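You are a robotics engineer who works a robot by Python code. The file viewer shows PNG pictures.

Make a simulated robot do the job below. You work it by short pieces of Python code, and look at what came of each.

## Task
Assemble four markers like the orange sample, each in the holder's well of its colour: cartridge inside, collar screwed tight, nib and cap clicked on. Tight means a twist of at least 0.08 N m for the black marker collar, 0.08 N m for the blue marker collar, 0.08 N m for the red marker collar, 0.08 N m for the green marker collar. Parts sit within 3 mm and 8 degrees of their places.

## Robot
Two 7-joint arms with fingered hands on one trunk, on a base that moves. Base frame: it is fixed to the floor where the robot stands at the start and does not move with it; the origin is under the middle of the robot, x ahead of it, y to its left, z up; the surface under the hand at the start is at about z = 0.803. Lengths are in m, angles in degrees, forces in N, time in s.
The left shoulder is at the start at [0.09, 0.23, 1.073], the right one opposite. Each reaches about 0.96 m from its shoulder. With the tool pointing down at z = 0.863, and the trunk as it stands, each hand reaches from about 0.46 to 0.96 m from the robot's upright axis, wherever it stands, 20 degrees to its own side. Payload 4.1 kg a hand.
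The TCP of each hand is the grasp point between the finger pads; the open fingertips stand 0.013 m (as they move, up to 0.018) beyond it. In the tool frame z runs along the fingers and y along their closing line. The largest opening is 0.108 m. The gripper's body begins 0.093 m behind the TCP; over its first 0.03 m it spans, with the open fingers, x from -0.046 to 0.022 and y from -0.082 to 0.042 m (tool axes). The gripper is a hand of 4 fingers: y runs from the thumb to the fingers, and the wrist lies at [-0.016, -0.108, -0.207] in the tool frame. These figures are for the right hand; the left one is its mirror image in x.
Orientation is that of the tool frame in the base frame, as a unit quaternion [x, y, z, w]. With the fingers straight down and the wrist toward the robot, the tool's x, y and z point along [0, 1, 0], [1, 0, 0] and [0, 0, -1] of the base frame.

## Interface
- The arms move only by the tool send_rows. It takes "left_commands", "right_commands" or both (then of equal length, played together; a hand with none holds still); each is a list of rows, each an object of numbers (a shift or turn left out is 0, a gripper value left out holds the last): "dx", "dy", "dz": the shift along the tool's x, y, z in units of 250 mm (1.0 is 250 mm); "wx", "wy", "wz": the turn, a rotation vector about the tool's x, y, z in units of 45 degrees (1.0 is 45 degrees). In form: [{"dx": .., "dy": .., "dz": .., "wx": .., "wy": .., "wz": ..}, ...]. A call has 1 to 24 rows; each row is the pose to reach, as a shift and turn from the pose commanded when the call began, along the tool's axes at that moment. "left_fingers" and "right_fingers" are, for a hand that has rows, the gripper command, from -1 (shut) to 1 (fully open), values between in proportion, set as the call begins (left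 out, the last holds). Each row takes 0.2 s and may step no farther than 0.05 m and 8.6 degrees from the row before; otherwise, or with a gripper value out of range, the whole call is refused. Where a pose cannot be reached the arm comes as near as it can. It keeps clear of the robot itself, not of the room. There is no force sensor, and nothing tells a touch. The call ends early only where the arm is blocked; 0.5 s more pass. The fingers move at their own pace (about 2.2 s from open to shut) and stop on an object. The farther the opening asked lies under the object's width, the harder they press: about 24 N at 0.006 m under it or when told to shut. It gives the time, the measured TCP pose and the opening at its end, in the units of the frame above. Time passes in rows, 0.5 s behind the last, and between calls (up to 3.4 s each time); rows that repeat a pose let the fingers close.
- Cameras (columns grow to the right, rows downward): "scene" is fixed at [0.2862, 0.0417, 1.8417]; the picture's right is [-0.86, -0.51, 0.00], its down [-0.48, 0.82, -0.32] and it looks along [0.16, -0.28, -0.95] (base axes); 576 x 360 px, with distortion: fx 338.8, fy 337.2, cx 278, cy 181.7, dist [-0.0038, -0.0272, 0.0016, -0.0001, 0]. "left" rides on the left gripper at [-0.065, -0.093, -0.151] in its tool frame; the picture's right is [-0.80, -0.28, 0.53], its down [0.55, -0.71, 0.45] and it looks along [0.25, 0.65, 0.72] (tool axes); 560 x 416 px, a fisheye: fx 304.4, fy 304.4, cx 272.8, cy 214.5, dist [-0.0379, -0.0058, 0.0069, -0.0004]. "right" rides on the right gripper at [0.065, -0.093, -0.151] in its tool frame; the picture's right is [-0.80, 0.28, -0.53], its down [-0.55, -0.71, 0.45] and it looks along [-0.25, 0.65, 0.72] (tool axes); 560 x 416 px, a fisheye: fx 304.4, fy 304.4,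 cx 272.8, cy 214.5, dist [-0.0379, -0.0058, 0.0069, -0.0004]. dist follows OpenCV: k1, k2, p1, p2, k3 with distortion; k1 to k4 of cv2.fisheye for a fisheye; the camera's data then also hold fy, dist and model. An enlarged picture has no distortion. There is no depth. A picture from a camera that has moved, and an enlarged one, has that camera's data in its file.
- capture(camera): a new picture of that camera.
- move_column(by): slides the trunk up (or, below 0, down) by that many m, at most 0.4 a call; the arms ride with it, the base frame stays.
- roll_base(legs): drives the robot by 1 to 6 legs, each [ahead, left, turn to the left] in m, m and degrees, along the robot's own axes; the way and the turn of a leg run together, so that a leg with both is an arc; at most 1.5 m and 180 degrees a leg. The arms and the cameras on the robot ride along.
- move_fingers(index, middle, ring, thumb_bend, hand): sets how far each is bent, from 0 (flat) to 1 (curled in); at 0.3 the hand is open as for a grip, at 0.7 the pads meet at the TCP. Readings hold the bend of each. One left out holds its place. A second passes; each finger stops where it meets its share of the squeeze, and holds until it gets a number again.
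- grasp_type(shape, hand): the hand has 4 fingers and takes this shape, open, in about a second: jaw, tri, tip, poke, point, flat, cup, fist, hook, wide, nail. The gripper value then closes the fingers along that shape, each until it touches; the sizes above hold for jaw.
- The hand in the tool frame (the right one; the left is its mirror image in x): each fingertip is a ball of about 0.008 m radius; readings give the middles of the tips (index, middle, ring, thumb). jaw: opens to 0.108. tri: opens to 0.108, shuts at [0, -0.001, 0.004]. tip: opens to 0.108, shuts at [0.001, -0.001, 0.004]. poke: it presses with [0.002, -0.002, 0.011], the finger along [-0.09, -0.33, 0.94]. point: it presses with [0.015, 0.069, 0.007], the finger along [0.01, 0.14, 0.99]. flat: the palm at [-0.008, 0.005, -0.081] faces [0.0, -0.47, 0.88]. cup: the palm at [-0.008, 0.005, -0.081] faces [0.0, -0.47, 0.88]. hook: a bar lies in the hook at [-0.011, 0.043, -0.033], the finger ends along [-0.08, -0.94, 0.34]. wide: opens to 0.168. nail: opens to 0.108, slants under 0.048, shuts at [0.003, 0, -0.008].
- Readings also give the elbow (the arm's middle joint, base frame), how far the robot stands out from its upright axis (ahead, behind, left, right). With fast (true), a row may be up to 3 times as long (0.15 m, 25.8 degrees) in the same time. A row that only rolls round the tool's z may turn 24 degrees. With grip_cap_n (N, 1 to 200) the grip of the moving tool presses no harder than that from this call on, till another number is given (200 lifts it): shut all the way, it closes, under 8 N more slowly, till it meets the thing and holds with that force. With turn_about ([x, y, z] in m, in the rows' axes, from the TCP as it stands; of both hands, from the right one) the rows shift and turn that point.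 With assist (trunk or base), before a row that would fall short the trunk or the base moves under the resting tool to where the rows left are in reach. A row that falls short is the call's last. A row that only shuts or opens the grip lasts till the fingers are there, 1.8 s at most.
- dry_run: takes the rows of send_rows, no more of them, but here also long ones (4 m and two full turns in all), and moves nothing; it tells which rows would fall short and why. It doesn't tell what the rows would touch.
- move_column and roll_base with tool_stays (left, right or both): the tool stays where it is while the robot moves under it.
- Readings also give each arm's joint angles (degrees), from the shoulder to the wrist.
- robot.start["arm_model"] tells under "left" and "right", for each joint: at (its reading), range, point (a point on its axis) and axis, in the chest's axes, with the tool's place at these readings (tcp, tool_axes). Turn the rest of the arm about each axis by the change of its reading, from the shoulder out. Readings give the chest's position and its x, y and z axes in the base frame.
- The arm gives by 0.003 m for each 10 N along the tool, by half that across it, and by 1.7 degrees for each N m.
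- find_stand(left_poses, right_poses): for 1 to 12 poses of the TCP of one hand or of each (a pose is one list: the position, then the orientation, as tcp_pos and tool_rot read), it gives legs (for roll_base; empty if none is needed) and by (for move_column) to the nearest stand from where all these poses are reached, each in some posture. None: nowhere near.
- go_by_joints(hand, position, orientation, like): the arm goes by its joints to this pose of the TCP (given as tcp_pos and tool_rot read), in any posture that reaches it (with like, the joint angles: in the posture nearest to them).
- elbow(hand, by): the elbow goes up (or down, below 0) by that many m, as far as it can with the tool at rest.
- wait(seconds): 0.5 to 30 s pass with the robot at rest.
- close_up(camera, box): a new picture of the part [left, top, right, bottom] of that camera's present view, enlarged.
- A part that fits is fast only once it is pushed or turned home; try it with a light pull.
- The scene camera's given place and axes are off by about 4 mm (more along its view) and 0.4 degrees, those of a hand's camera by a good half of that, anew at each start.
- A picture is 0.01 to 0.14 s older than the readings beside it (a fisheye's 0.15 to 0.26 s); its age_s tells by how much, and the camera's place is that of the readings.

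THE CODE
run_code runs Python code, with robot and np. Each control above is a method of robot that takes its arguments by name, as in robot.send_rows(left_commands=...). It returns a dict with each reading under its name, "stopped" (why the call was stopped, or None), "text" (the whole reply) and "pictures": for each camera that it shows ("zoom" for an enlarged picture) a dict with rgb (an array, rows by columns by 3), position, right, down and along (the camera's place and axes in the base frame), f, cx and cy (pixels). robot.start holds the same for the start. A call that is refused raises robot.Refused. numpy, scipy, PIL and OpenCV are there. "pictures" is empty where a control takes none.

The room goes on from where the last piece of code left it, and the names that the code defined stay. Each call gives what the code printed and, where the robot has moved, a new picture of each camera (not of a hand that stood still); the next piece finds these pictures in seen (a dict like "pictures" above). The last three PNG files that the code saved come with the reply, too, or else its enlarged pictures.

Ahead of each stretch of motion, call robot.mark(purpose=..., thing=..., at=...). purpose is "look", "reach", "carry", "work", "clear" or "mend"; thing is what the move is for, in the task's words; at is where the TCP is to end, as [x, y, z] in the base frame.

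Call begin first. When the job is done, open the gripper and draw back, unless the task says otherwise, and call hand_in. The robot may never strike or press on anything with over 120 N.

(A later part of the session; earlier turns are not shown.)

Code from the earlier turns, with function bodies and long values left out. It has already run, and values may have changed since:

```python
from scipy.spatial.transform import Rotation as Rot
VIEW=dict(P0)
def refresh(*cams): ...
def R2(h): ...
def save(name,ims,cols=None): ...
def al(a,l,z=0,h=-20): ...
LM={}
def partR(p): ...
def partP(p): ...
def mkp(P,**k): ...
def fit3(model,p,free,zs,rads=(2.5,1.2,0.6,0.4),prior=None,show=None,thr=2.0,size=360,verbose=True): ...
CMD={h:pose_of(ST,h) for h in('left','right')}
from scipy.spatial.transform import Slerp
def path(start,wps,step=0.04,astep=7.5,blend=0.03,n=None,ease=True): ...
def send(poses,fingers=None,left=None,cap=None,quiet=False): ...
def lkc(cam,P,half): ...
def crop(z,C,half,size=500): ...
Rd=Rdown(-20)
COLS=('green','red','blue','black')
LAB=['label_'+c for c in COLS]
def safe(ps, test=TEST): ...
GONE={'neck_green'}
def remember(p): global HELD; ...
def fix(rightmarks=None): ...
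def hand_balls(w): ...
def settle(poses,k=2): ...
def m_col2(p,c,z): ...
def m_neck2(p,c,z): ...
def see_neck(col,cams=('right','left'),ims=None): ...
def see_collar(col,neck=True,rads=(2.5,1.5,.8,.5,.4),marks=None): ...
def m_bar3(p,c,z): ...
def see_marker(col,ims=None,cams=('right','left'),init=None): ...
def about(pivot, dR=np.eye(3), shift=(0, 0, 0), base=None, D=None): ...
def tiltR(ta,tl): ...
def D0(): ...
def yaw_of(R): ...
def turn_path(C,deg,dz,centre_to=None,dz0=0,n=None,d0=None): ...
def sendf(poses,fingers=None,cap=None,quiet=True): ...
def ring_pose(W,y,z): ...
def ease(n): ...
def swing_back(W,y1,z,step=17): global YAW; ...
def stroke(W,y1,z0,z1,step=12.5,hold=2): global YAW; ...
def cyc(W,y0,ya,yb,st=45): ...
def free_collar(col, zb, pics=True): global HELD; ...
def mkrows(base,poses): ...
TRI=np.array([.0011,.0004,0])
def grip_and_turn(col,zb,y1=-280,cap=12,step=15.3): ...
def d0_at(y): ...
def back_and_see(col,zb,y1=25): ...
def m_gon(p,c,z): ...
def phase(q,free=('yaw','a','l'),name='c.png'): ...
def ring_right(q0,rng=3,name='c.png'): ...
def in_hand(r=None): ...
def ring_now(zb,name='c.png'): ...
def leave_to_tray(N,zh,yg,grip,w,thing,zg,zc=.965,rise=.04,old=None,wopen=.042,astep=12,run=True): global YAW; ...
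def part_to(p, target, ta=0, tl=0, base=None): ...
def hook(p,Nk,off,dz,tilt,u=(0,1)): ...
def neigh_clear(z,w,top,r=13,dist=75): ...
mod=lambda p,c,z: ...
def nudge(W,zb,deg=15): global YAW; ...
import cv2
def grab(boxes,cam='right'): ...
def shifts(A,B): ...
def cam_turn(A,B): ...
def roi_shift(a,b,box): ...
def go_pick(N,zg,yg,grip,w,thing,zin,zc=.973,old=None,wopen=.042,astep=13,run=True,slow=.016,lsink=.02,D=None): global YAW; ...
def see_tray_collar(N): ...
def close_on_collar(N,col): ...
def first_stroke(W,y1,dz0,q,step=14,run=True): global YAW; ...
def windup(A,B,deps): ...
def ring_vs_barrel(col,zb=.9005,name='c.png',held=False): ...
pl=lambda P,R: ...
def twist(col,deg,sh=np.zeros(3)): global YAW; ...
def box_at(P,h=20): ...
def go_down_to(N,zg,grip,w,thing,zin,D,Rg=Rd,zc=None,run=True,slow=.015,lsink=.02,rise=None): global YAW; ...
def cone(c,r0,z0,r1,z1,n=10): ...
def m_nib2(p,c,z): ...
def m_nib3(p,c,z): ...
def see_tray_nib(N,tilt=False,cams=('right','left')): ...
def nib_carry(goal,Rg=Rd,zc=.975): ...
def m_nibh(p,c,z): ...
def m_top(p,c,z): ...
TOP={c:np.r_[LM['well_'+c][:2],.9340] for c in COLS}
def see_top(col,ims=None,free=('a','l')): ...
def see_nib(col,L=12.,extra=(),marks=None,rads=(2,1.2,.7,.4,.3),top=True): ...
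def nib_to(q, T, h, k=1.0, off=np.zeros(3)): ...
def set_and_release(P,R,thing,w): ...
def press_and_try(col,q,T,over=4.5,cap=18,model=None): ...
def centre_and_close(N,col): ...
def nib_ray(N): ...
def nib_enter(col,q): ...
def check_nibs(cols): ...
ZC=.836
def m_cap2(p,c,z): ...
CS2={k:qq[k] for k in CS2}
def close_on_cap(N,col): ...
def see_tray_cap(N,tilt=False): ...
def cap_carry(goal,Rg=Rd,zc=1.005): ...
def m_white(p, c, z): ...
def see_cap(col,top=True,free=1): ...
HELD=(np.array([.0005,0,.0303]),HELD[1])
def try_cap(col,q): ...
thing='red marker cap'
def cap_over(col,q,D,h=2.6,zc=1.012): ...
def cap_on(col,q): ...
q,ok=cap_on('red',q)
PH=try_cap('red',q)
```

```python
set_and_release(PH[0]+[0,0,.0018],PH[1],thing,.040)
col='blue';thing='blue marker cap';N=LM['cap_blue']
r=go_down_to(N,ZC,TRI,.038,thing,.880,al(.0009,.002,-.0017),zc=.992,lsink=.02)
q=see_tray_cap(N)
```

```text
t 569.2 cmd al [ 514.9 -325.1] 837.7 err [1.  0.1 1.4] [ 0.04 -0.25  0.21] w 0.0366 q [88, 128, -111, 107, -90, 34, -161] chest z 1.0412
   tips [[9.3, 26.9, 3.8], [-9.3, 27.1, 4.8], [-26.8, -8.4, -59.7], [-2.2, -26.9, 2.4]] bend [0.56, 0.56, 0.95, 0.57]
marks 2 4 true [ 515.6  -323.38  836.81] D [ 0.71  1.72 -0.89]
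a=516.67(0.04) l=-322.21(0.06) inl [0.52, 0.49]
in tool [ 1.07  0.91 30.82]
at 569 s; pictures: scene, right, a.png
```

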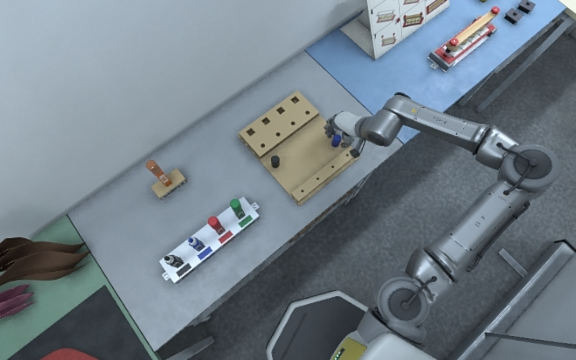

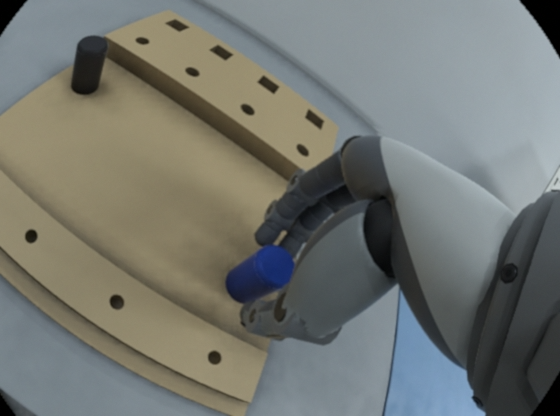

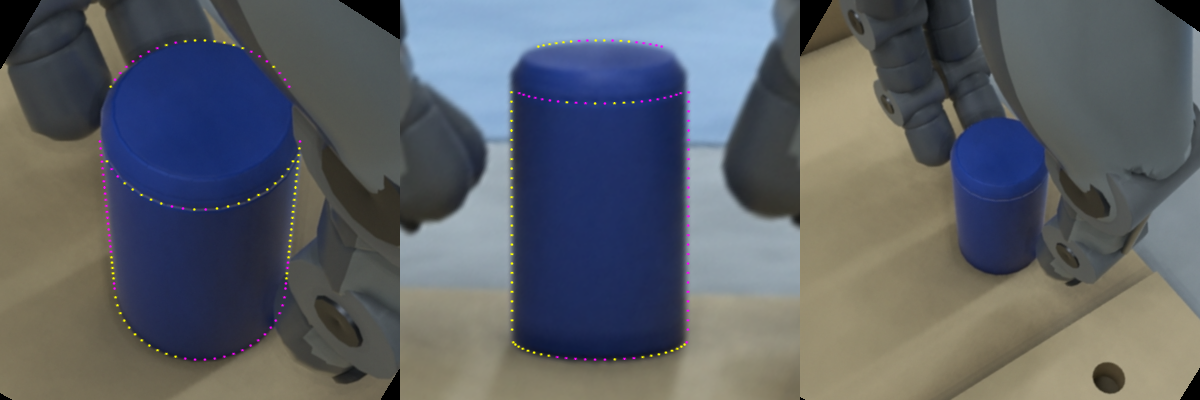

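```python
r=send([CMD['right']],-1,cap=12);print(in_hand());GONE.add('cap_blue');q=see_tray_cap(N,tilt=True)
t=fit3(m_top,mkp(np.r_[LM['well_blue'][:2],.9339]),['a'],[lkc('left',TOP['blue'],.024)]);TOP['blue']=al(t['a']/1000,.2264,.9339)
```

```text
t 570.5 cmd al [ 514.9 -325.1] 837.7 err [1.2 0.6 1.4] [ 0.04 -0.25  0.21] w 0.0218 q [88, 128, -111, 107, -90, 34, -161] chest z 1.0412
   tips [[8.5, 18.9, 3.6], [-10.4, 17.5, 3.7], [-26.6, -7.2, -60.7], [-1.1, -18.4, 3.4]] bend [0.62, 0.63, 0.96, 0.62]
[ 0.3151  1.1212 19.5724]
marks 1 4 true [ 515.43 -323.27  837.71] D [0.54 1.83 0.01]
a=515.43(0.07) l=-323.32(0.08) ta=0.98(0.13) tl=0.81(0.15) inl [0.61, 0.43]
in tool [-0.16 -0.15 31.71]
a=518.50(0.07) inl [0.5]
at 570 s; pictures: scene, right, a.png
```

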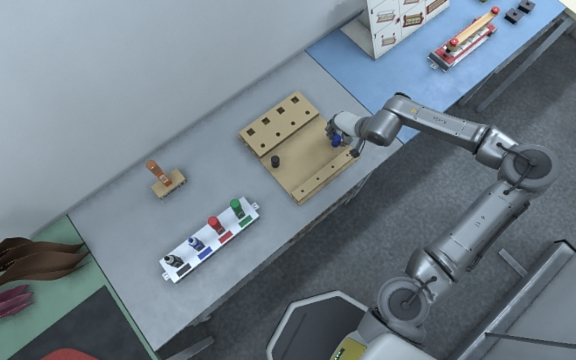

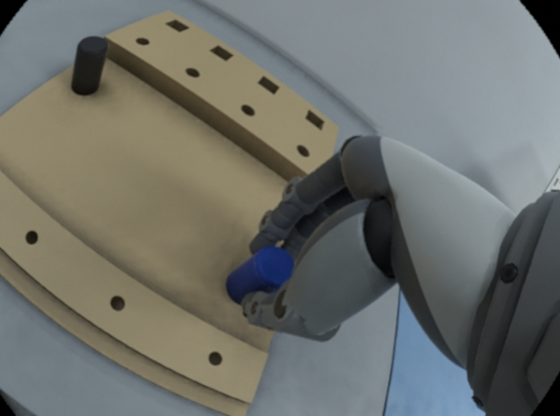

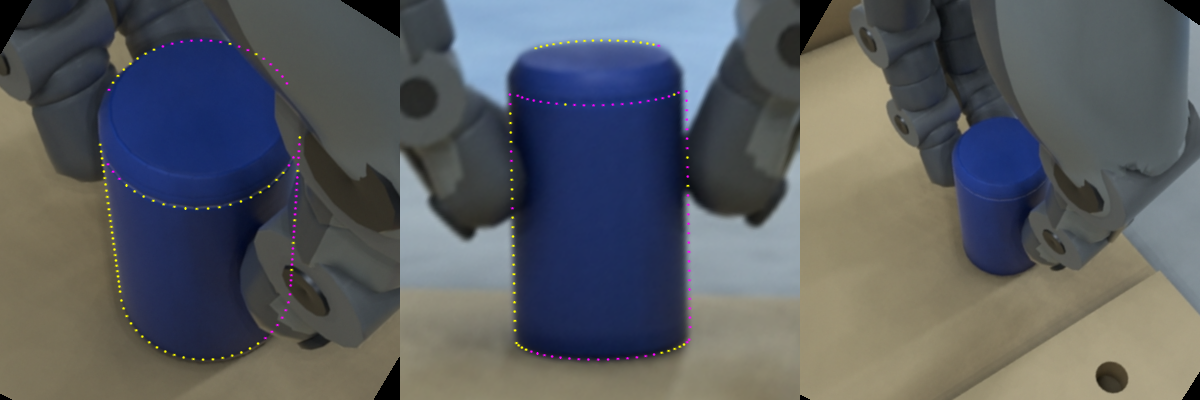

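```python
r=send([CMD['right']]);print(in_hand());assert in_hand()[2]<19.6
HELD=(np.array([.0004,-.0002,.0310]),HELD[1])
q=cap_over('blue',dict(q,ta=.7,tl=.3),al(.0006,.0028,-.001),h=2.8,zc=1.014)
```

```text
t 571.2 cmd al [ 514.9 -325.1] 837.7 err [1.2 0.6 1.3] [ 0.04 -0.25  0.21] w 0.0203 q [88, 128, -111, 107, -90, 34, -161] chest z 1.0412
   tips [[9.9, 18.3, 3.8], [-10.1, 14.8, 3.9], [-27.4, -7.1, -68.0], [-1.1, -18.4, 3.4]] bend [0.62, 0.64, 1.0, 0.62]
[ 2.7167  0.4545 19.237 ]
t 576.8 cmd al [517.6 223. ] 968.7 err [ 0.6  1.  -1. ] [0.3  0.09 0.05] w 0.0213 q [106, 55, -82, 106, -105, 88, -87] chest z 1.0423
   tips [[10.1, 16.4, 4.1], [-10.1, 14.8, 3.9], [-27.3, -4.1, -70.5], [-1.1, -18.4, 3.4]] bend [0.63, 0.64, 1.0, 0.62]
[ 1.2315  0.0519 18.5986]
marks 4 4 true [518.13 225.97 968.49] D [ 0.57  2.94 -0.21]
a=519.10(0.06) l=226.59(0.08) z=937.94(0.05) ta=0.53(0.12) tl=0.61(0.14) inl [0.65, 0.59]
in tool [ 0.29  0.45 30.56]
a=518.31(0.04) l=226.02(0.06) inl [0.81, 0.68]
top off well [ 0.59  0.3  98.26]
cap off top [0.79 0.58 4.04]
at 577 s; pictures: scene, right, a.png, b.png
```

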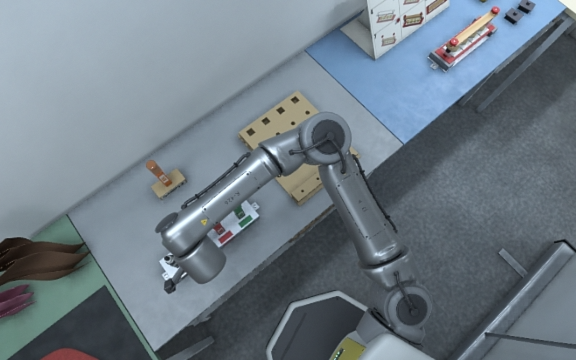

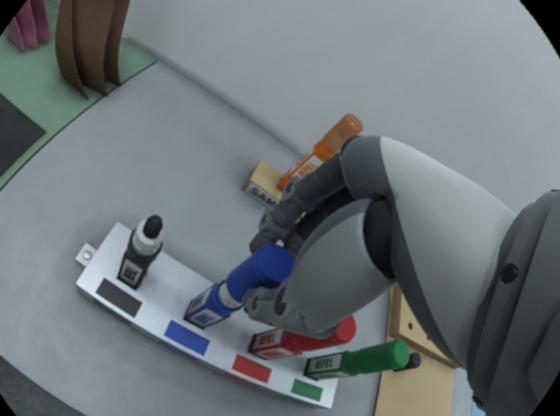

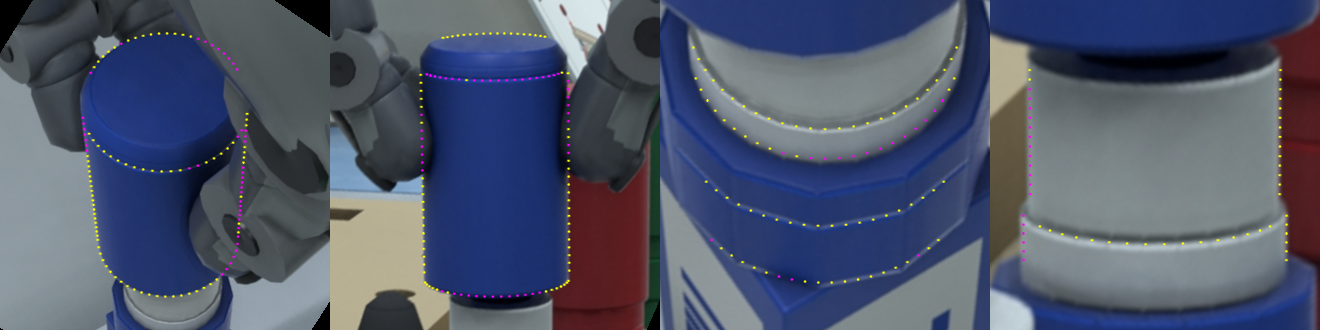

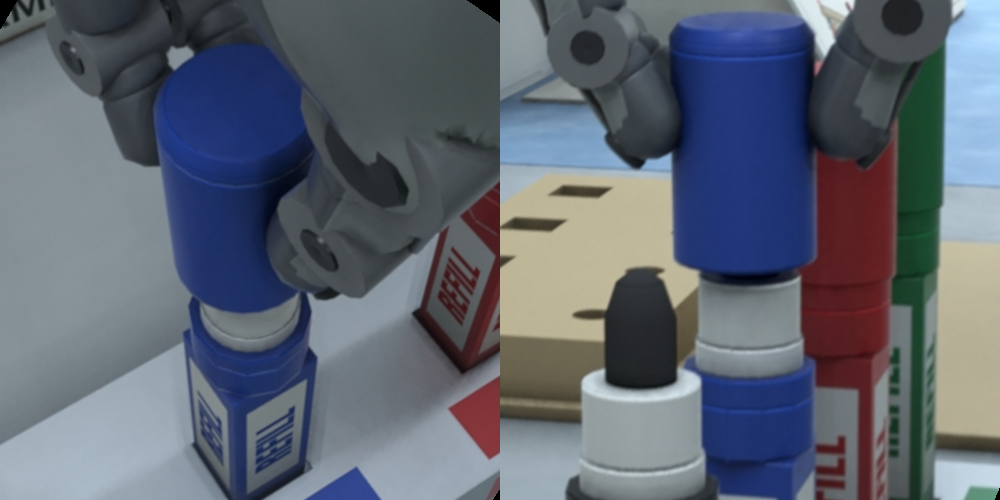

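```python
def cap_on(col,q):
    T=TOP[col].copy();h0=(partP(q)-T)[2]*1000
    send([nib_to(q,T,*k) for k in[(max(1.4,h0-1.5),.9),(.4,.9),(-3.5,.9),(-8.5,.9),(-9,.9)]],quiet=True);q=see_cap(col,top=False)
    d=(partP(q)-T)*1000
    if d[2]>-7 or np.linalg.norm(d[:2])>2.5: print('not free');return q,False
    robot.mark(purpose="work",thing=thing,at=[T[0],T[1],.947])
    send([nib_to(q,T,*k) for k in[(-11,.8),(-15.5,.9),(-20.5,.9),(-24.5,.9),(-26.8,.9),(-26.8,.9)]],-1,cap=24);print(in_hand());q=see_cap(col,top=False)
    return q,q['z']<916.7
q,ok=cap_on('blue',q)
if ok: PH=try_cap('blue',q)
```

```text
marks 4 4 true [516.7  224.66 954.96] D [ 0.11  2.44 -0.67]
a=517.94(0.06) l=225.69(0.10) z=924.48(0.05) ta=0.04(0.13) tl=-0.29(0.17) inl [0.6, 0.69]
in tool [ 0.55  0.41 30.52]
cap off top [-0.37 -0.32 -9.42]
t 580.0 cmd al [516.9 222.7] 938.3 err [1.4 1.8 7.6] [ 0.11 -0.38 -0.2 ] w 0.02 q [104, 55, -83, 108, -108, 87, -84] chest z 1.0414
   tips [[10.1, 15.5, 4.0], [-9.2, 14.6, 3.3], [-27.3, -4.1, -70.5], [-0.3, -18.1, 2.1]] bend [0.64, 0.65, 1.0, 0.61]
[ 1.1584 -0.1419 18.0172]
marks 4 4 true [517.9  225.13 944.83] D [0.99 2.47 6.58]
a=518.55(0.06) l=226.69(0.08) z=915.98(0.05) ta=0.70(0.13) tl=-0.54(0.14) inl [0.64, 0.63]
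in tool [ 1.22 -0.29 28.88]
cap off top [  0.23   0.67 -17.92]
t 581.3 cmd al [516.9 222.7] 950.8 err [ 0.3  0.8 -0. ] [-0.12  0.15 -0.05] w 0.0193 q [105, 55, -83, 108, -107, 88, -85] chest z 1.0421
   tips [[9.1, 17.1, 3.7], [-8.6, 15.5, 3.8], [-27.3, -4.1, -70.5], [-1.3, -18.6, 3.0]] bend [0.64, 0.64, 1.0, 0.62]
marks 4 4 true [517.83 224.35 949.65] D [ 0.92  1.69 -1.18]
marks 4 4 true [517.83 224.34 949.65] D [ 0.92  1.69 -1.18]
a=518.36(0.06) l=225.35(0.07) z=919.59(0.05) ta=-0.04(0.12) tl=-0.40(0.14) inl [0.59, 0.63]
in tool [ 0.73 -0.26 30.07]
cap off top [  0.05  -0.67 -14.31]
a=518.57(0.11) l=226.07(0.10) z=810.93(0.08) ta=-0.12(0.11) tl=-0.33(0.09) yaw=-19.12(0.12) inl [1.0, 0.59]
neck top [518.36 225.49 913.03] off well [ 0.64 -0.23 77.39]
cap above barrel foot 108.66053056011901
at 581 s; pictures: scene, right, c.png, a.png, b.png
```

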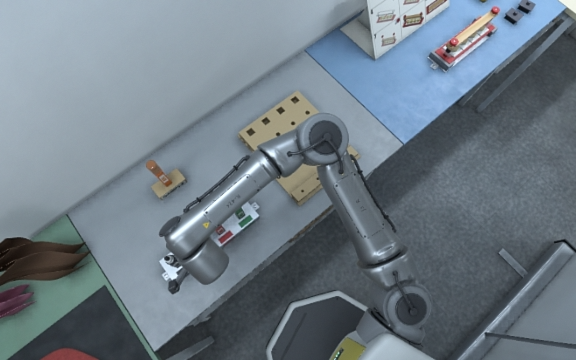

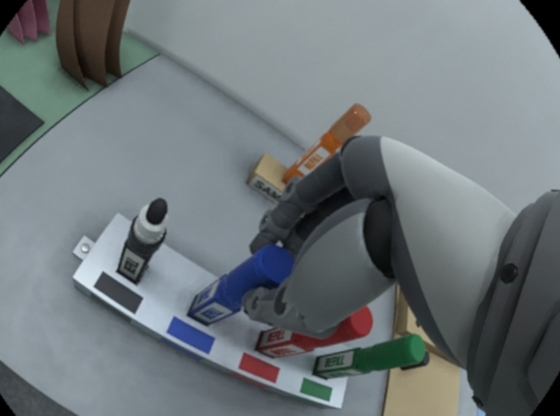

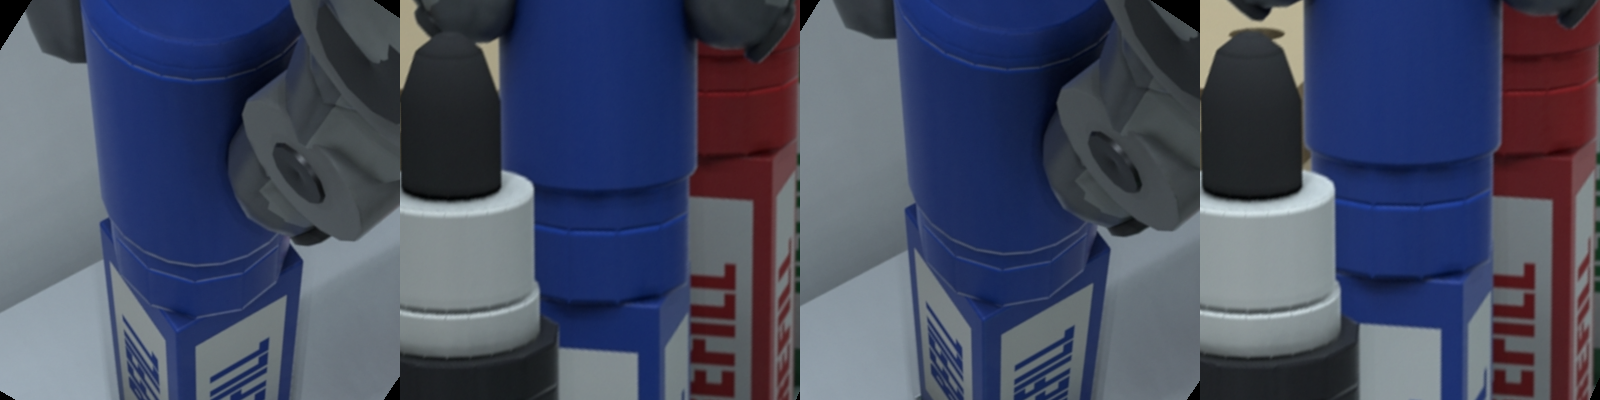

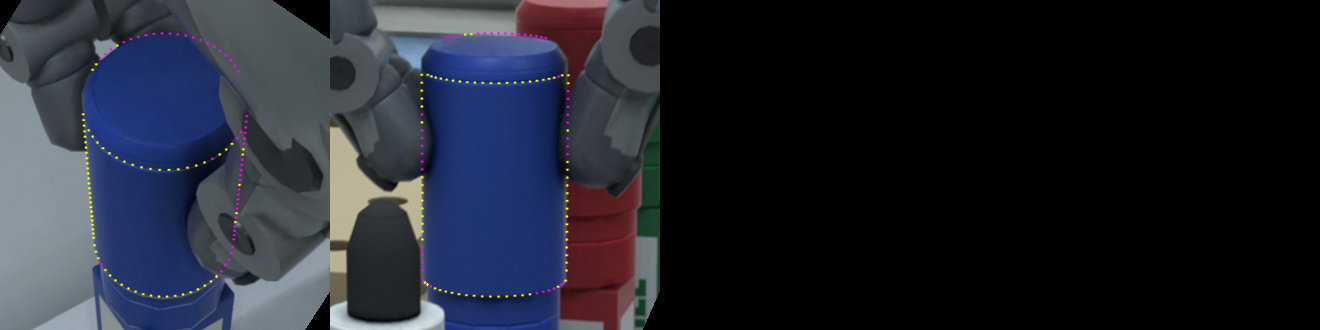

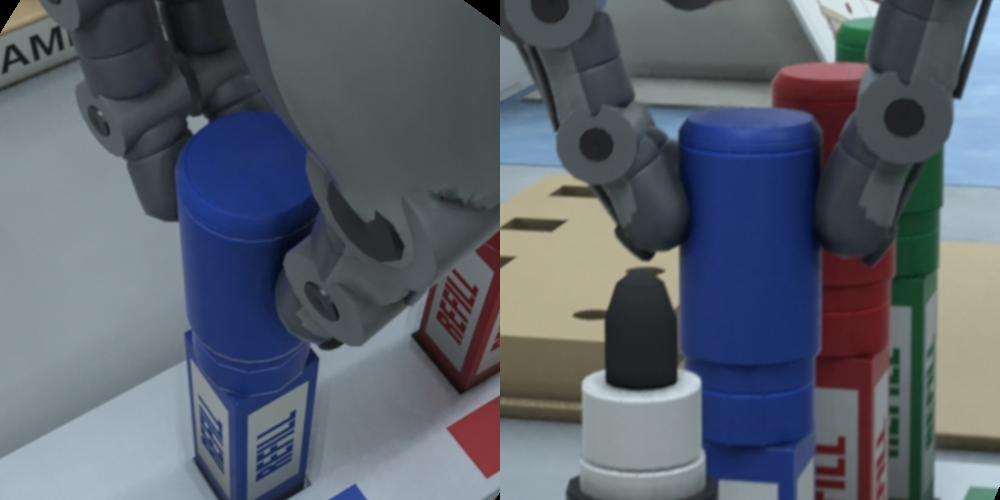

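```python
set_and_release(PH[0]+[0,0,.0016],PH[1],thing,.040)
col='black';thing='black marker cap';N=LM['cap_black']
r=go_down_to(N,ZC,TRI,.038,thing,.880,al(.0008,.002,-.0012),zc=.994,lsink=.01)
q=see_tray_cap(N)
```

```text
t 587.9 cmd al [ 585.8 -122. ] 837.2 err [ 1.8 -0.8 -1.6] [-0.12 -0.23  0.05] w 0.0373 q [83, 101, -92, 113, -113, 52, -117] chest z 1.0429
   tips [[9.9, 26.8, 6.2], [-8.8, 26.1, 3.8], [-26.8, -7.0, -59.1], [-1.8, -29.3, 2.4]] bend [0.55, 0.56, 0.95, 0.56]
marks 0 4 true [ 588.47 -120.13  835.98] D [ 2.69  1.91 -1.22]
a=588.65(0.05) l=-118.28(0.05) inl [0.64, 0.04]
in tool [ 1.8   0.07 29.98]
at 588 s; pictures: scene, right, a.png
```

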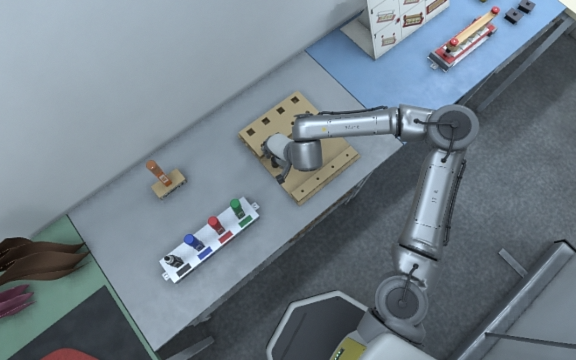

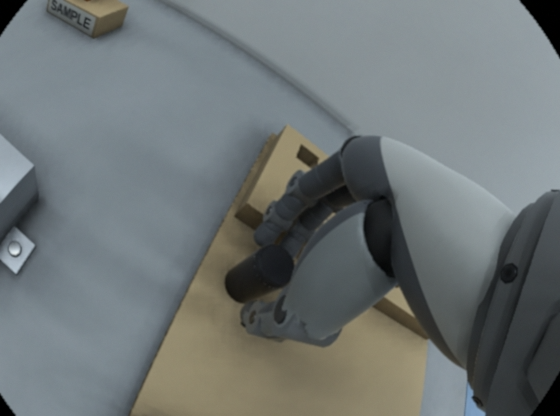

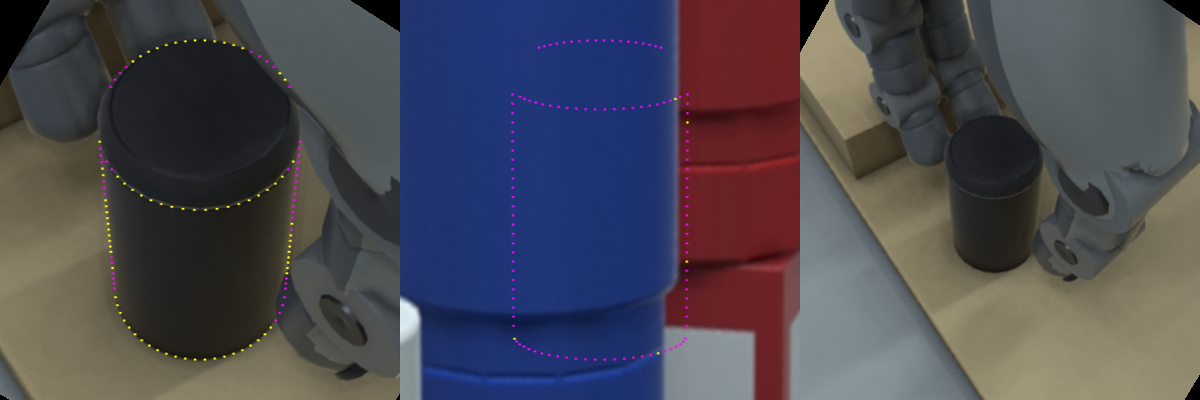

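```python
P,R=CMD['right'];r=send([(P+R@np.array([.0007,0,0]),R)]*6,-1,cap=12);print(in_hand());GONE.add('cap_black')
Pt,Rt=fix(LAB);ims=[];q=fit3(m_cap2,mkp(partP(q),**CS2),['a','l','ta','tl'],[lkc('right',partP(q)+[0,0,.022],.036)],rads=(2,1.2,.6,.4),show=ims,size=400,prior=dict(ta=1.5,tl=1.5));remember(q);save('a.png',ims)
t=fit3(m_top,mkp(np.r_[LM['well_black'][:2],.9339]),['a'],[lkc('left',TOP['black'],.024)]);TOP['black']=al(t['a']/1000,.3014,.9339)
```

```text
t 590.2 cmd al [ 585.8 -121.3] 837.2 err [ 1.8 -1.1 -1.2] [-0.12 -0.23  0.21] w 0.0185 q [83, 101, -91, 113, -113, 52, -117] chest z 1.0429
   tips [[10.3, 16.6, 4.3], [-8.8, 15.3, 3.6], [-26.8, -6.1, -70.9], [-1.8, -18.5, 4.0]] bend [0.63, 0.65, 1.0, 0.62]
[ 1.8438 -0.1205 18.7372]
marks 0 4 true [ 588.5  -119.76  836.39] D [ 2.73  1.57 -0.81]
a=588.40(0.14) l=-119.18(0.11) ta=0.82(0.20) tl=1.76(0.20) inl [0.54]
in tool [ 0.53 -0.24 30.39]
a=518.87(0.06) inl [0.53]
at 590 s; pictures: scene, right, a.png
```

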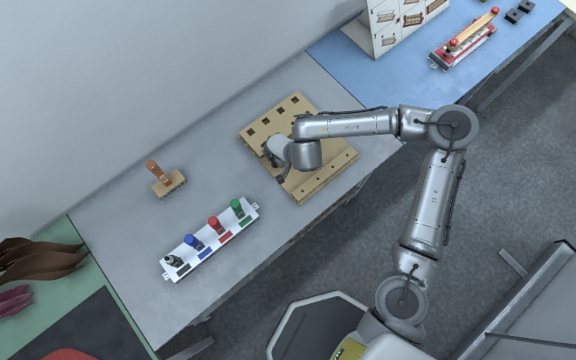

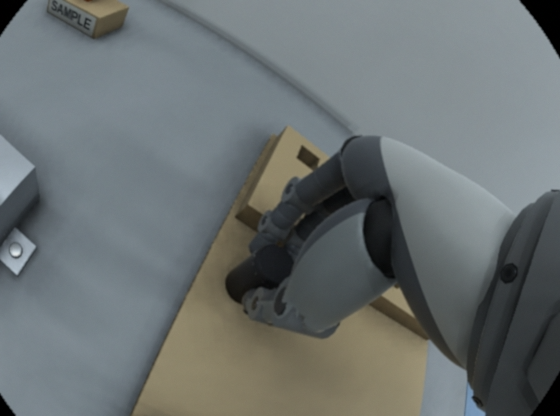

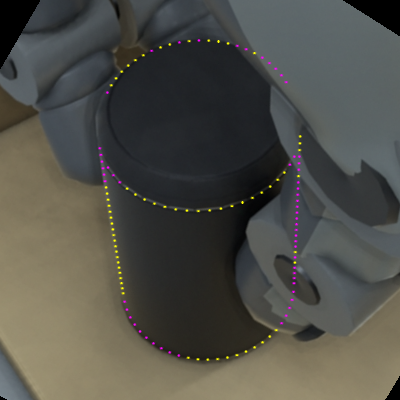

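```python
q=cap_over('black',dict(q,ta=.7,tl=.8),al(.0004,.0028,-.0008),h=2.8,zc=1.014)
```

```text
t 595.4 cmd al [518.2 297.6] 967.9 err [0.2 1.1 1.8] [ 0.26 -0.14 -0.11] w 0.0185 q [107, 45, -82, 96, -106, 89, -86] chest z 1.0416
   tips [[10.6, 16.0, 4.9], [-8.6, 14.0, 3.8], [-26.9, -4.7, -70.8], [0.0, -19.6, 2.6]] bend [0.63, 0.65, 1.0, 0.61]
[ 2.6684 -1.0164 18.7742]
marks 4 4 true [519.17 300.57 967.98] D [0.99 2.93 0.1 ]
a=517.82(0.08) l=303.47(0.08) z=938.71(0.07) ta=1.37(0.15) tl=-0.24(0.16) inl [0.64, 0.57]
in tool [ 2.38 -1.95 29.28]
a=518.32(0.04) l=301.49(0.06) inl [0.78, 0.71]
top off well [ 0.66  0.75 98.26]
cap off top [-0.5   1.98  4.81]
at 595 s; pictures: scene, right, a.png, b.png
```

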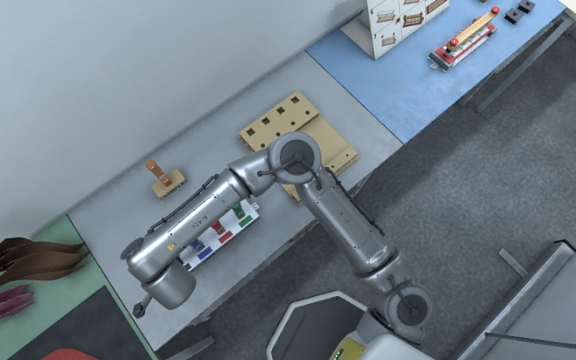

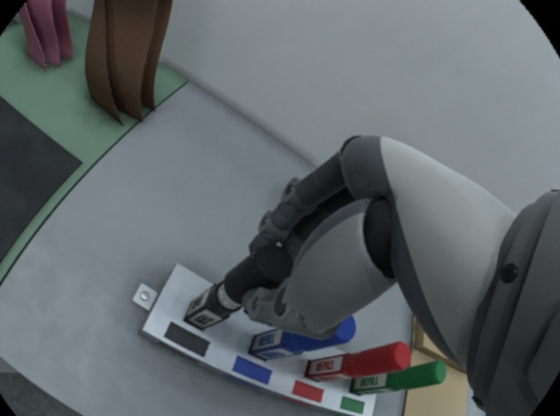

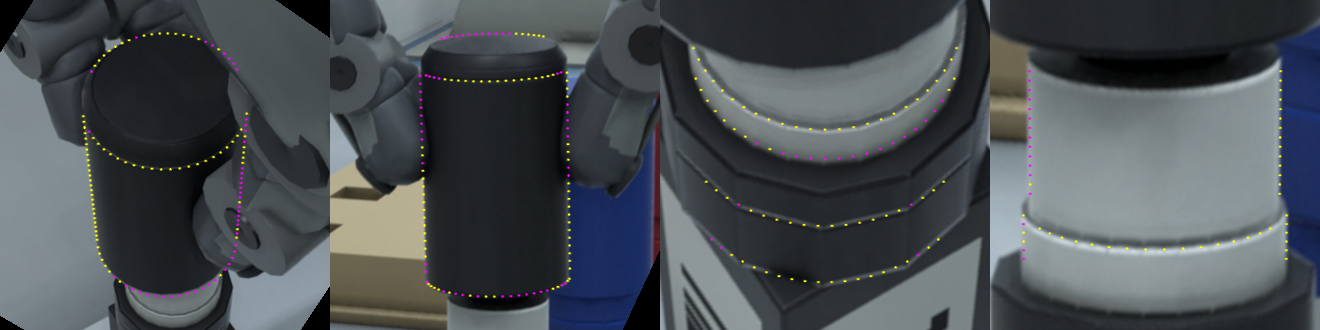

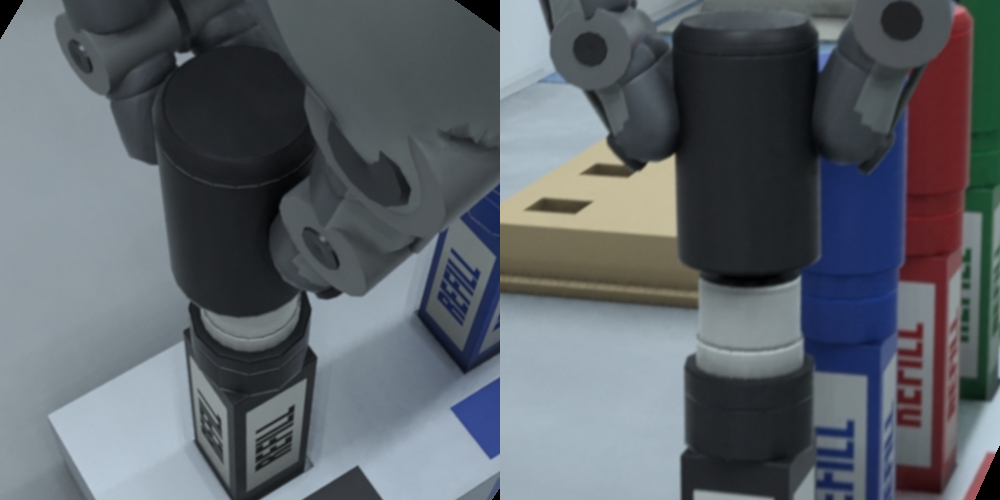

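```python
q,ok=cap_on('black',q)
if ok: PH=try_cap('black',q)
```

```text
marks 4 4 true [518.64 297.75 954.07] D [ 0.65  1.78 -0.03]
a=518.25(0.07) l=300.32(0.09) z=924.38(0.05) ta=0.08(0.13) tl=0.12(0.15) inl [0.63, 0.63]
in tool [ 2.21 -1.58 29.67]
cap off top [-0.07 -1.17 -9.52]
t 598.6 cmd al [518. 297.] 936.8 err [-0.6 -0.1  8.2] [ 0.26 -0.16 -0.05] w 0.0166 q [106, 44, -83, 98, -109, 88, -83] chest z 1.0432
   tips [[10.6, 16.0, 4.9], [-9.5, 12.3, 4.1], [-26.9, -4.7, -70.8], [-0.8, -17.5, 2.9]] bend [0.64, 0.67, 1.0, 0.62]
[ 3.1854 -0.1665 17.7857]
marks 4 4 true [517.84 299.26 943.84] D [-0.18  2.29  7.03]
a=518.01(0.06) l=301.96(0.08) z=916.26(0.06) ta=-0.30(0.12) tl=0.64(0.15) inl [0.61, 0.55]
in tool [ 2.24 -0.99 27.61]
cap off top [ -0.31   0.47 -17.64]
t 599.9 cmd al [518. 297.] 949.8 err [-0.2  1.  -0.5] [ 0.    0.21 -0.05] w 0.0169 q [106, 44, -83, 98, -108, 89, -84] chest z 1.0418
   tips [[9.3, 16.5, 4.0], [-8.3, 14.6, 3.9], [-26.9, -4.7, -70.8], [-1.2, -19.6, 2.9]] bend [0.64, 0.66, 1.0, 0.62]
marks 4 4 true [517.96 299.59 949.78] D [-0.05  2.62 -0.06]
marks 4 4 true [517.96 299.59 949.78] D [-0.05  2.61 -0.07]
a=516.95(0.06) l=302.55(0.08) z=920.77(0.05) ta=-0.29(0.13) tl=0.06(0.14) inl [0.66, 0.63]
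in tool [ 2.63 -2.08 28.98]
cap off top [ -1.37   1.06 -13.13]
a=518.22(0.09) l=301.00(0.10) z=812.44(0.07) ta=-0.52(0.09) tl=0.80(0.09) yaw=-18.13(0.12) inl [1.0, 0.96]
neck top [517.3  302.44 914.53] off well [-0.36  1.69 78.89]
cap above barrel foot 108.32552891766909
at 600 s; pictures: scene, right, c.png, a.png, b.png
```

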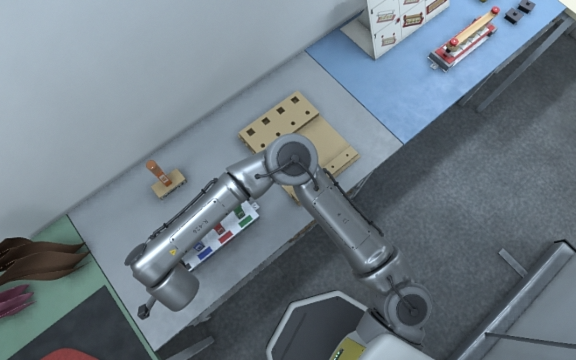

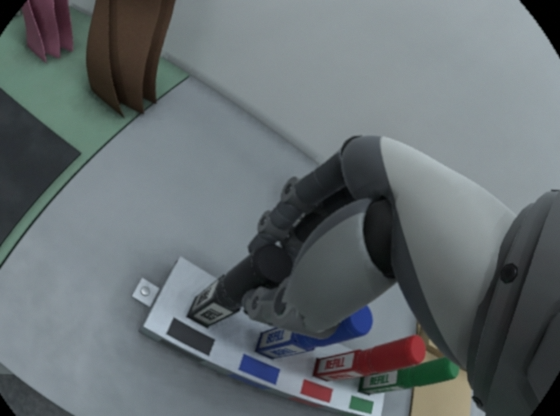

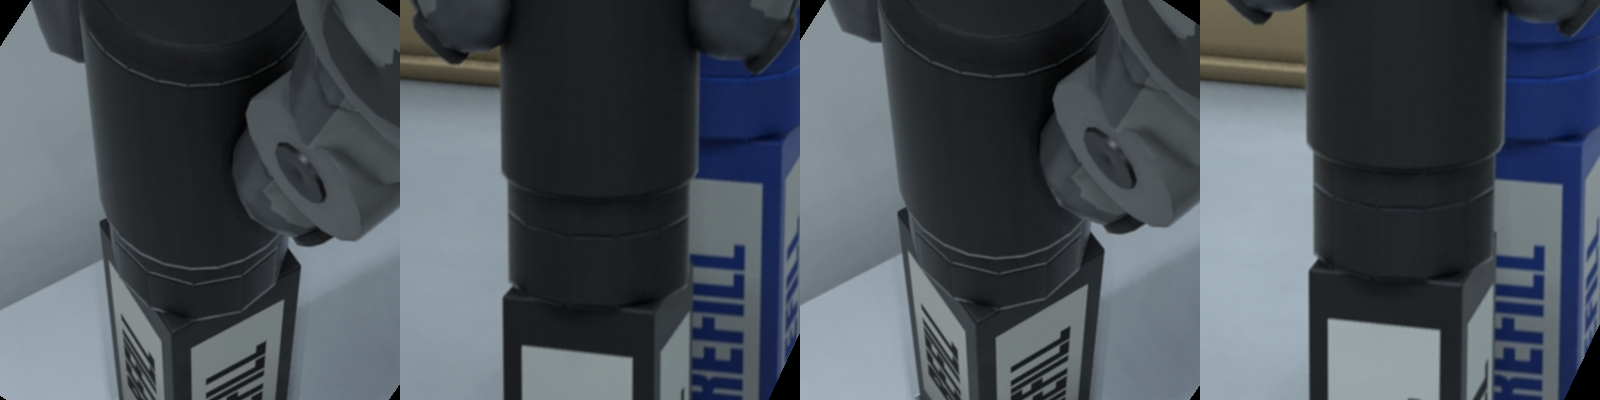

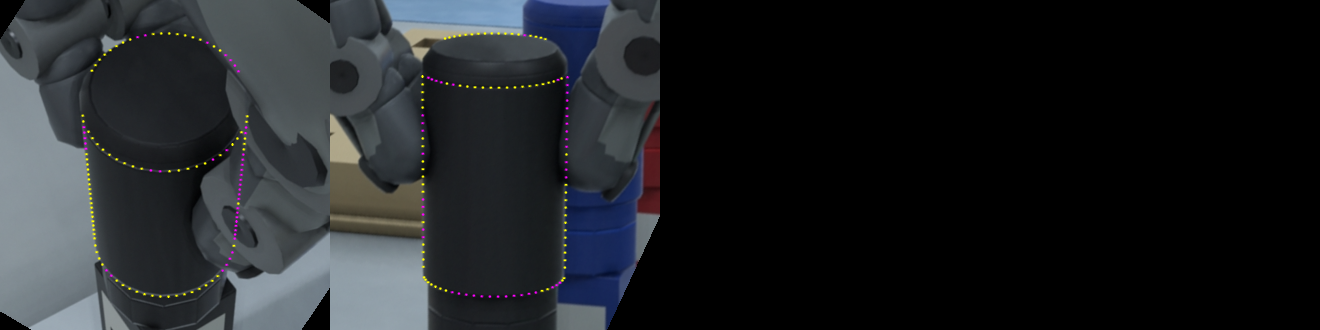

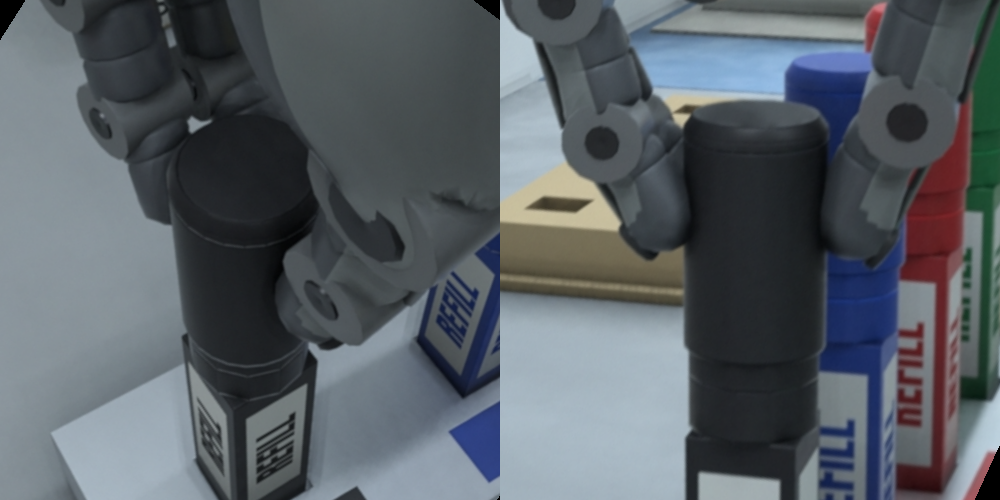

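```python
set_and_release(PH[0]+[0,0,.0004],PH[1],thing,.042)
P,R=CMD['right'];E=al(.455,.165,1.05)
ps=settle(path((P,R),[(np.r_[P[:2],1.015],Rd),(E,Rd)],step=.04,blend=.02));assert safe(ps,[])
robot.mark(purpose="clear",thing="markers",at=E.tolist())
r=send(ps,1.0)
Pt,Rt=fix(LAB);ims=[];res={}
for c in COLS:
    print(c);b,top=see_marker(c,ims=ims)
    C=partP(b)+partR(b)[:,2]*.1083;zs=[lkc(k,C+[0,0,.022],.036) for k in('right','left')]
    k=fit3(m_cap2,mkp(C,**CS2),['a','l','z'],zs,rads=(1.5,.8,.5,.4));res[c]=(b,k)
save('a.png',[cv2.resize(i,(300,300)) for i in ims],4)
M=al(.518,.188,.89);save('b.png',[crop(lkc('right',M,.19),M,.16,700),crop(lkc('left',M,.12),M,.1,700)])
save('c.png',robot.close_up(camera='scene',box=[130,80,380,300])['pictures']['zoom']['rgb'])
```

```text
t 604.6 cmd al [455. 165.] 1050.0 err [ 1.  -0.6  0.7] [-0.19 -0.13 -0.04] w 0.105 q [113, 65, -76, 115, -94, 96, -88] chest z 1.043
   tips [[8.6, 57.3, 5.3], [-9.0, 61.3, 4.0], [-26.9, -7.2, -60.8], [-7.0, -61.0, 3.0]] bend [0.32, 0.3, 0.95, 0.32]
marks 4 4 true [ 455.1  165.7 1049.5] D [ 0.1  0.7 -0.5]
green
a=518.66(0.10) l=75.63(0.11) z=808.27(0.09) ta=-0.09(0.10) tl=0.10(0.10) yaw=-20.15(0.12) inl [0.95, 0.51]
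neck top [518.49  75.81 910.37] off well [ 0.68  0.09 74.73]
a=518.69(0.05) l=75.54(0.08) z=916.76(0.06) inl [0.23, 0.42]
red
a=517.44(0.11) l=150.38(0.10) z=808.32(0.08) ta=-0.11(0.10) tl=0.03(0.09) yaw=-20.01(0.12) inl [1.0, 0.55]
neck top [517.25 150.44 910.42] off well [-0.52 -0.25 74.78]
a=517.05(0.04) l=150.57(0.05) z=916.93(0.05) inl [0.85, 0.51]
blue
a=518.03(0.11) l=226.11(0.15) z=808.33(0.07) ta=-0.08(0.10) tl=0.11(0.15) yaw=-18.05(0.18) inl [0.97, 0.53]
neck top [517.89 226.31 910.43] off well [ 0.17  0.6  74.79]
a=517.70(0.04) l=226.30(0.04) z=916.94(0.04) inl [0.65, 0.59]
black
a=518.25(0.09) l=301.06(0.08) z=808.22(0.05) ta=-0.03(0.08) tl=0.08(0.07) yaw=-19.80(0.12) inl [0.99, 0.78]
neck top [518.2  301.2  910.32] off well [ 0.54  0.45 74.69]
a=518.05(0.03) l=301.04(0.04) z=916.84(0.05) inl [0.63, 0.73]
at 605 s; pictures: scene, right, a.png, b.png, c.png
```

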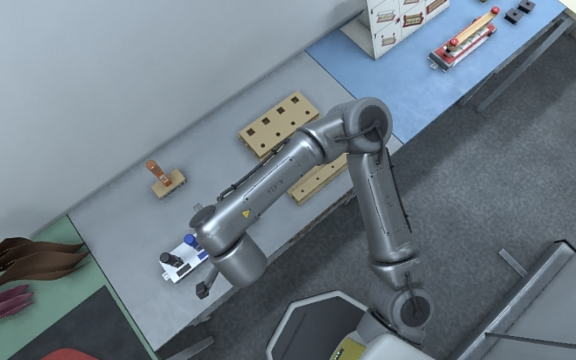

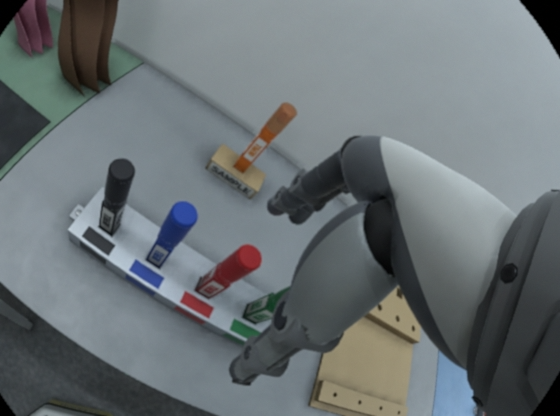

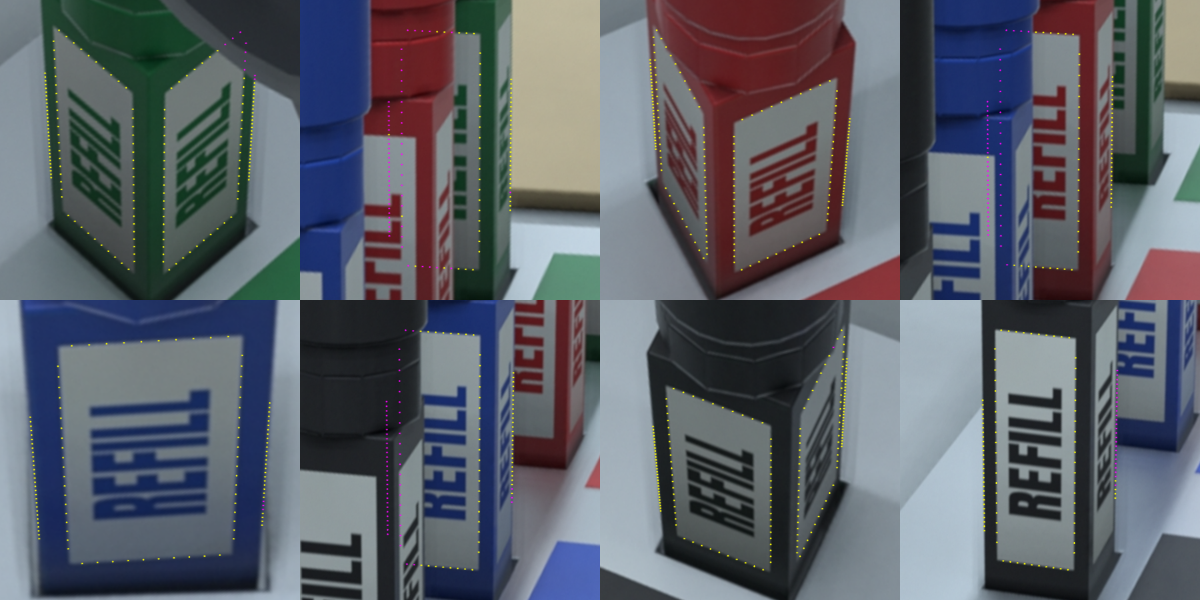

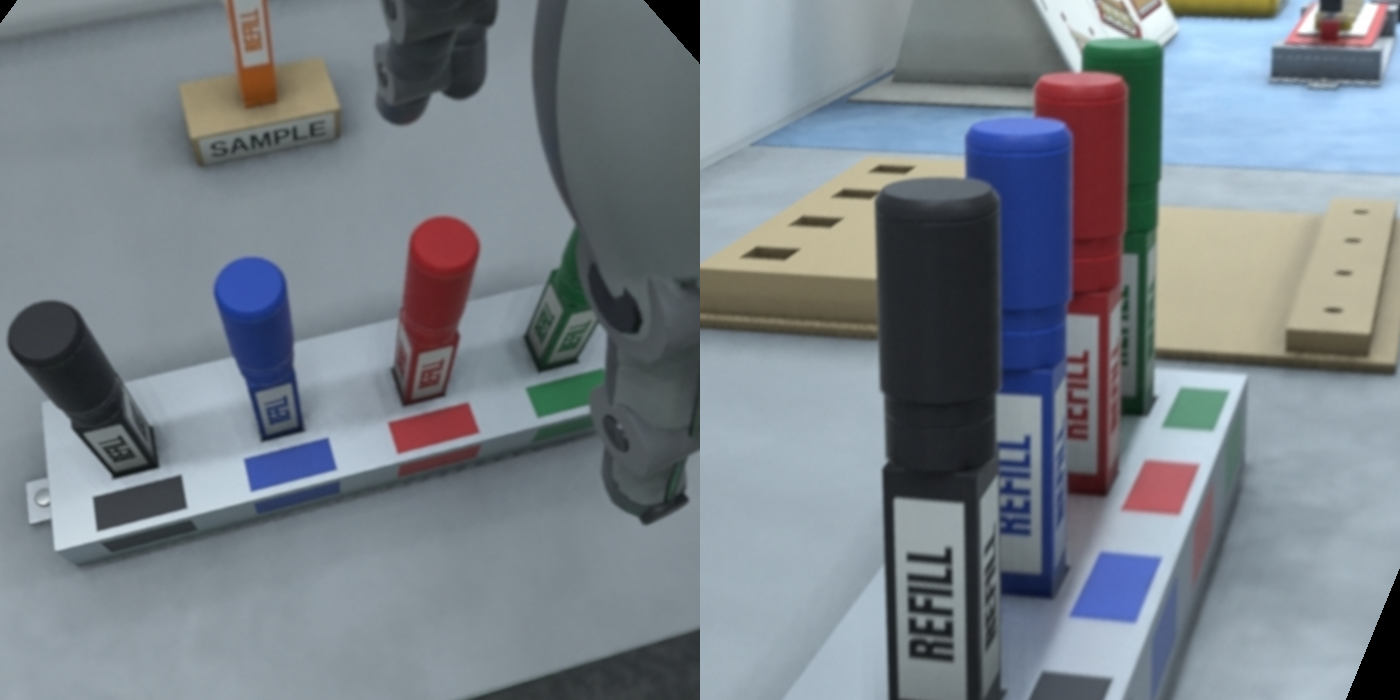

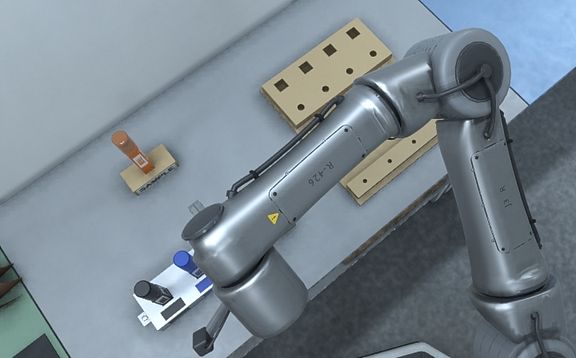

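```python
for c in COLS:
    b,k=res[c];g=phase(mkp(partP(b)+partR(b)[:,2]*.0922),name='r.png');print(c,'ring minus barrel (mod 30): %.1f'%((g['yaw']-b['yaw'])%30),'cap above foot %.1f'%(k['z']-b['z']))
refresh('scene');S=al(.747,.187,.915)
save('a.png',[cv2.resize(robot.start['pictures']['scene']['rgb'],(864,540)),cv2.resize(VIEW['scene']['rgb'],(864,540))])
save('b.png',[crop(lkc('left',S,.11),S,.09,600),crop(lkc('left',np.r_[LM['well_black'][:2],.892],.11),np.r_[LM['well_black'][:2],.892],.09,600)])
```

```text
ring angle 6.1 (mod 30), in hand 26.2 score 3.62 {'yaw': np.float64(36.06), 'a': np.float64(518.55), 'l': np.float64(76.06)}
green ring minus barrel (mod 30): 26.2 cap above foot 108.5
ring angle 24.1 (mod 30), in hand 14.3 score 4.10 {'yaw': np.float64(54.09), 'a': np.float64(517.17), 'l': np.float64(150.84)}
red ring minus barrel (mod 30): 14.1 cap above foot 108.6
ring angle 15.0 (mod 30), in hand 5.2 score 3.40 {'yaw': np.float64(75.04), 'a': np.float64(517.79), 'l': np.float64(226.46)}
blue ring minus barrel (mod 30): 3.1 cap above foot 108.6
ring angle 7.1 (mod 30), in hand 27.3 score 3.68 {'yaw': np.float64(-232.9), 'a': np.float64(517.9), 'l': np.float64(301.18)}
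black ring minus barrel (mod 30): 26.9 cap above foot 108.6
at 605 s; pictures: r.png, a.png, b.png
```

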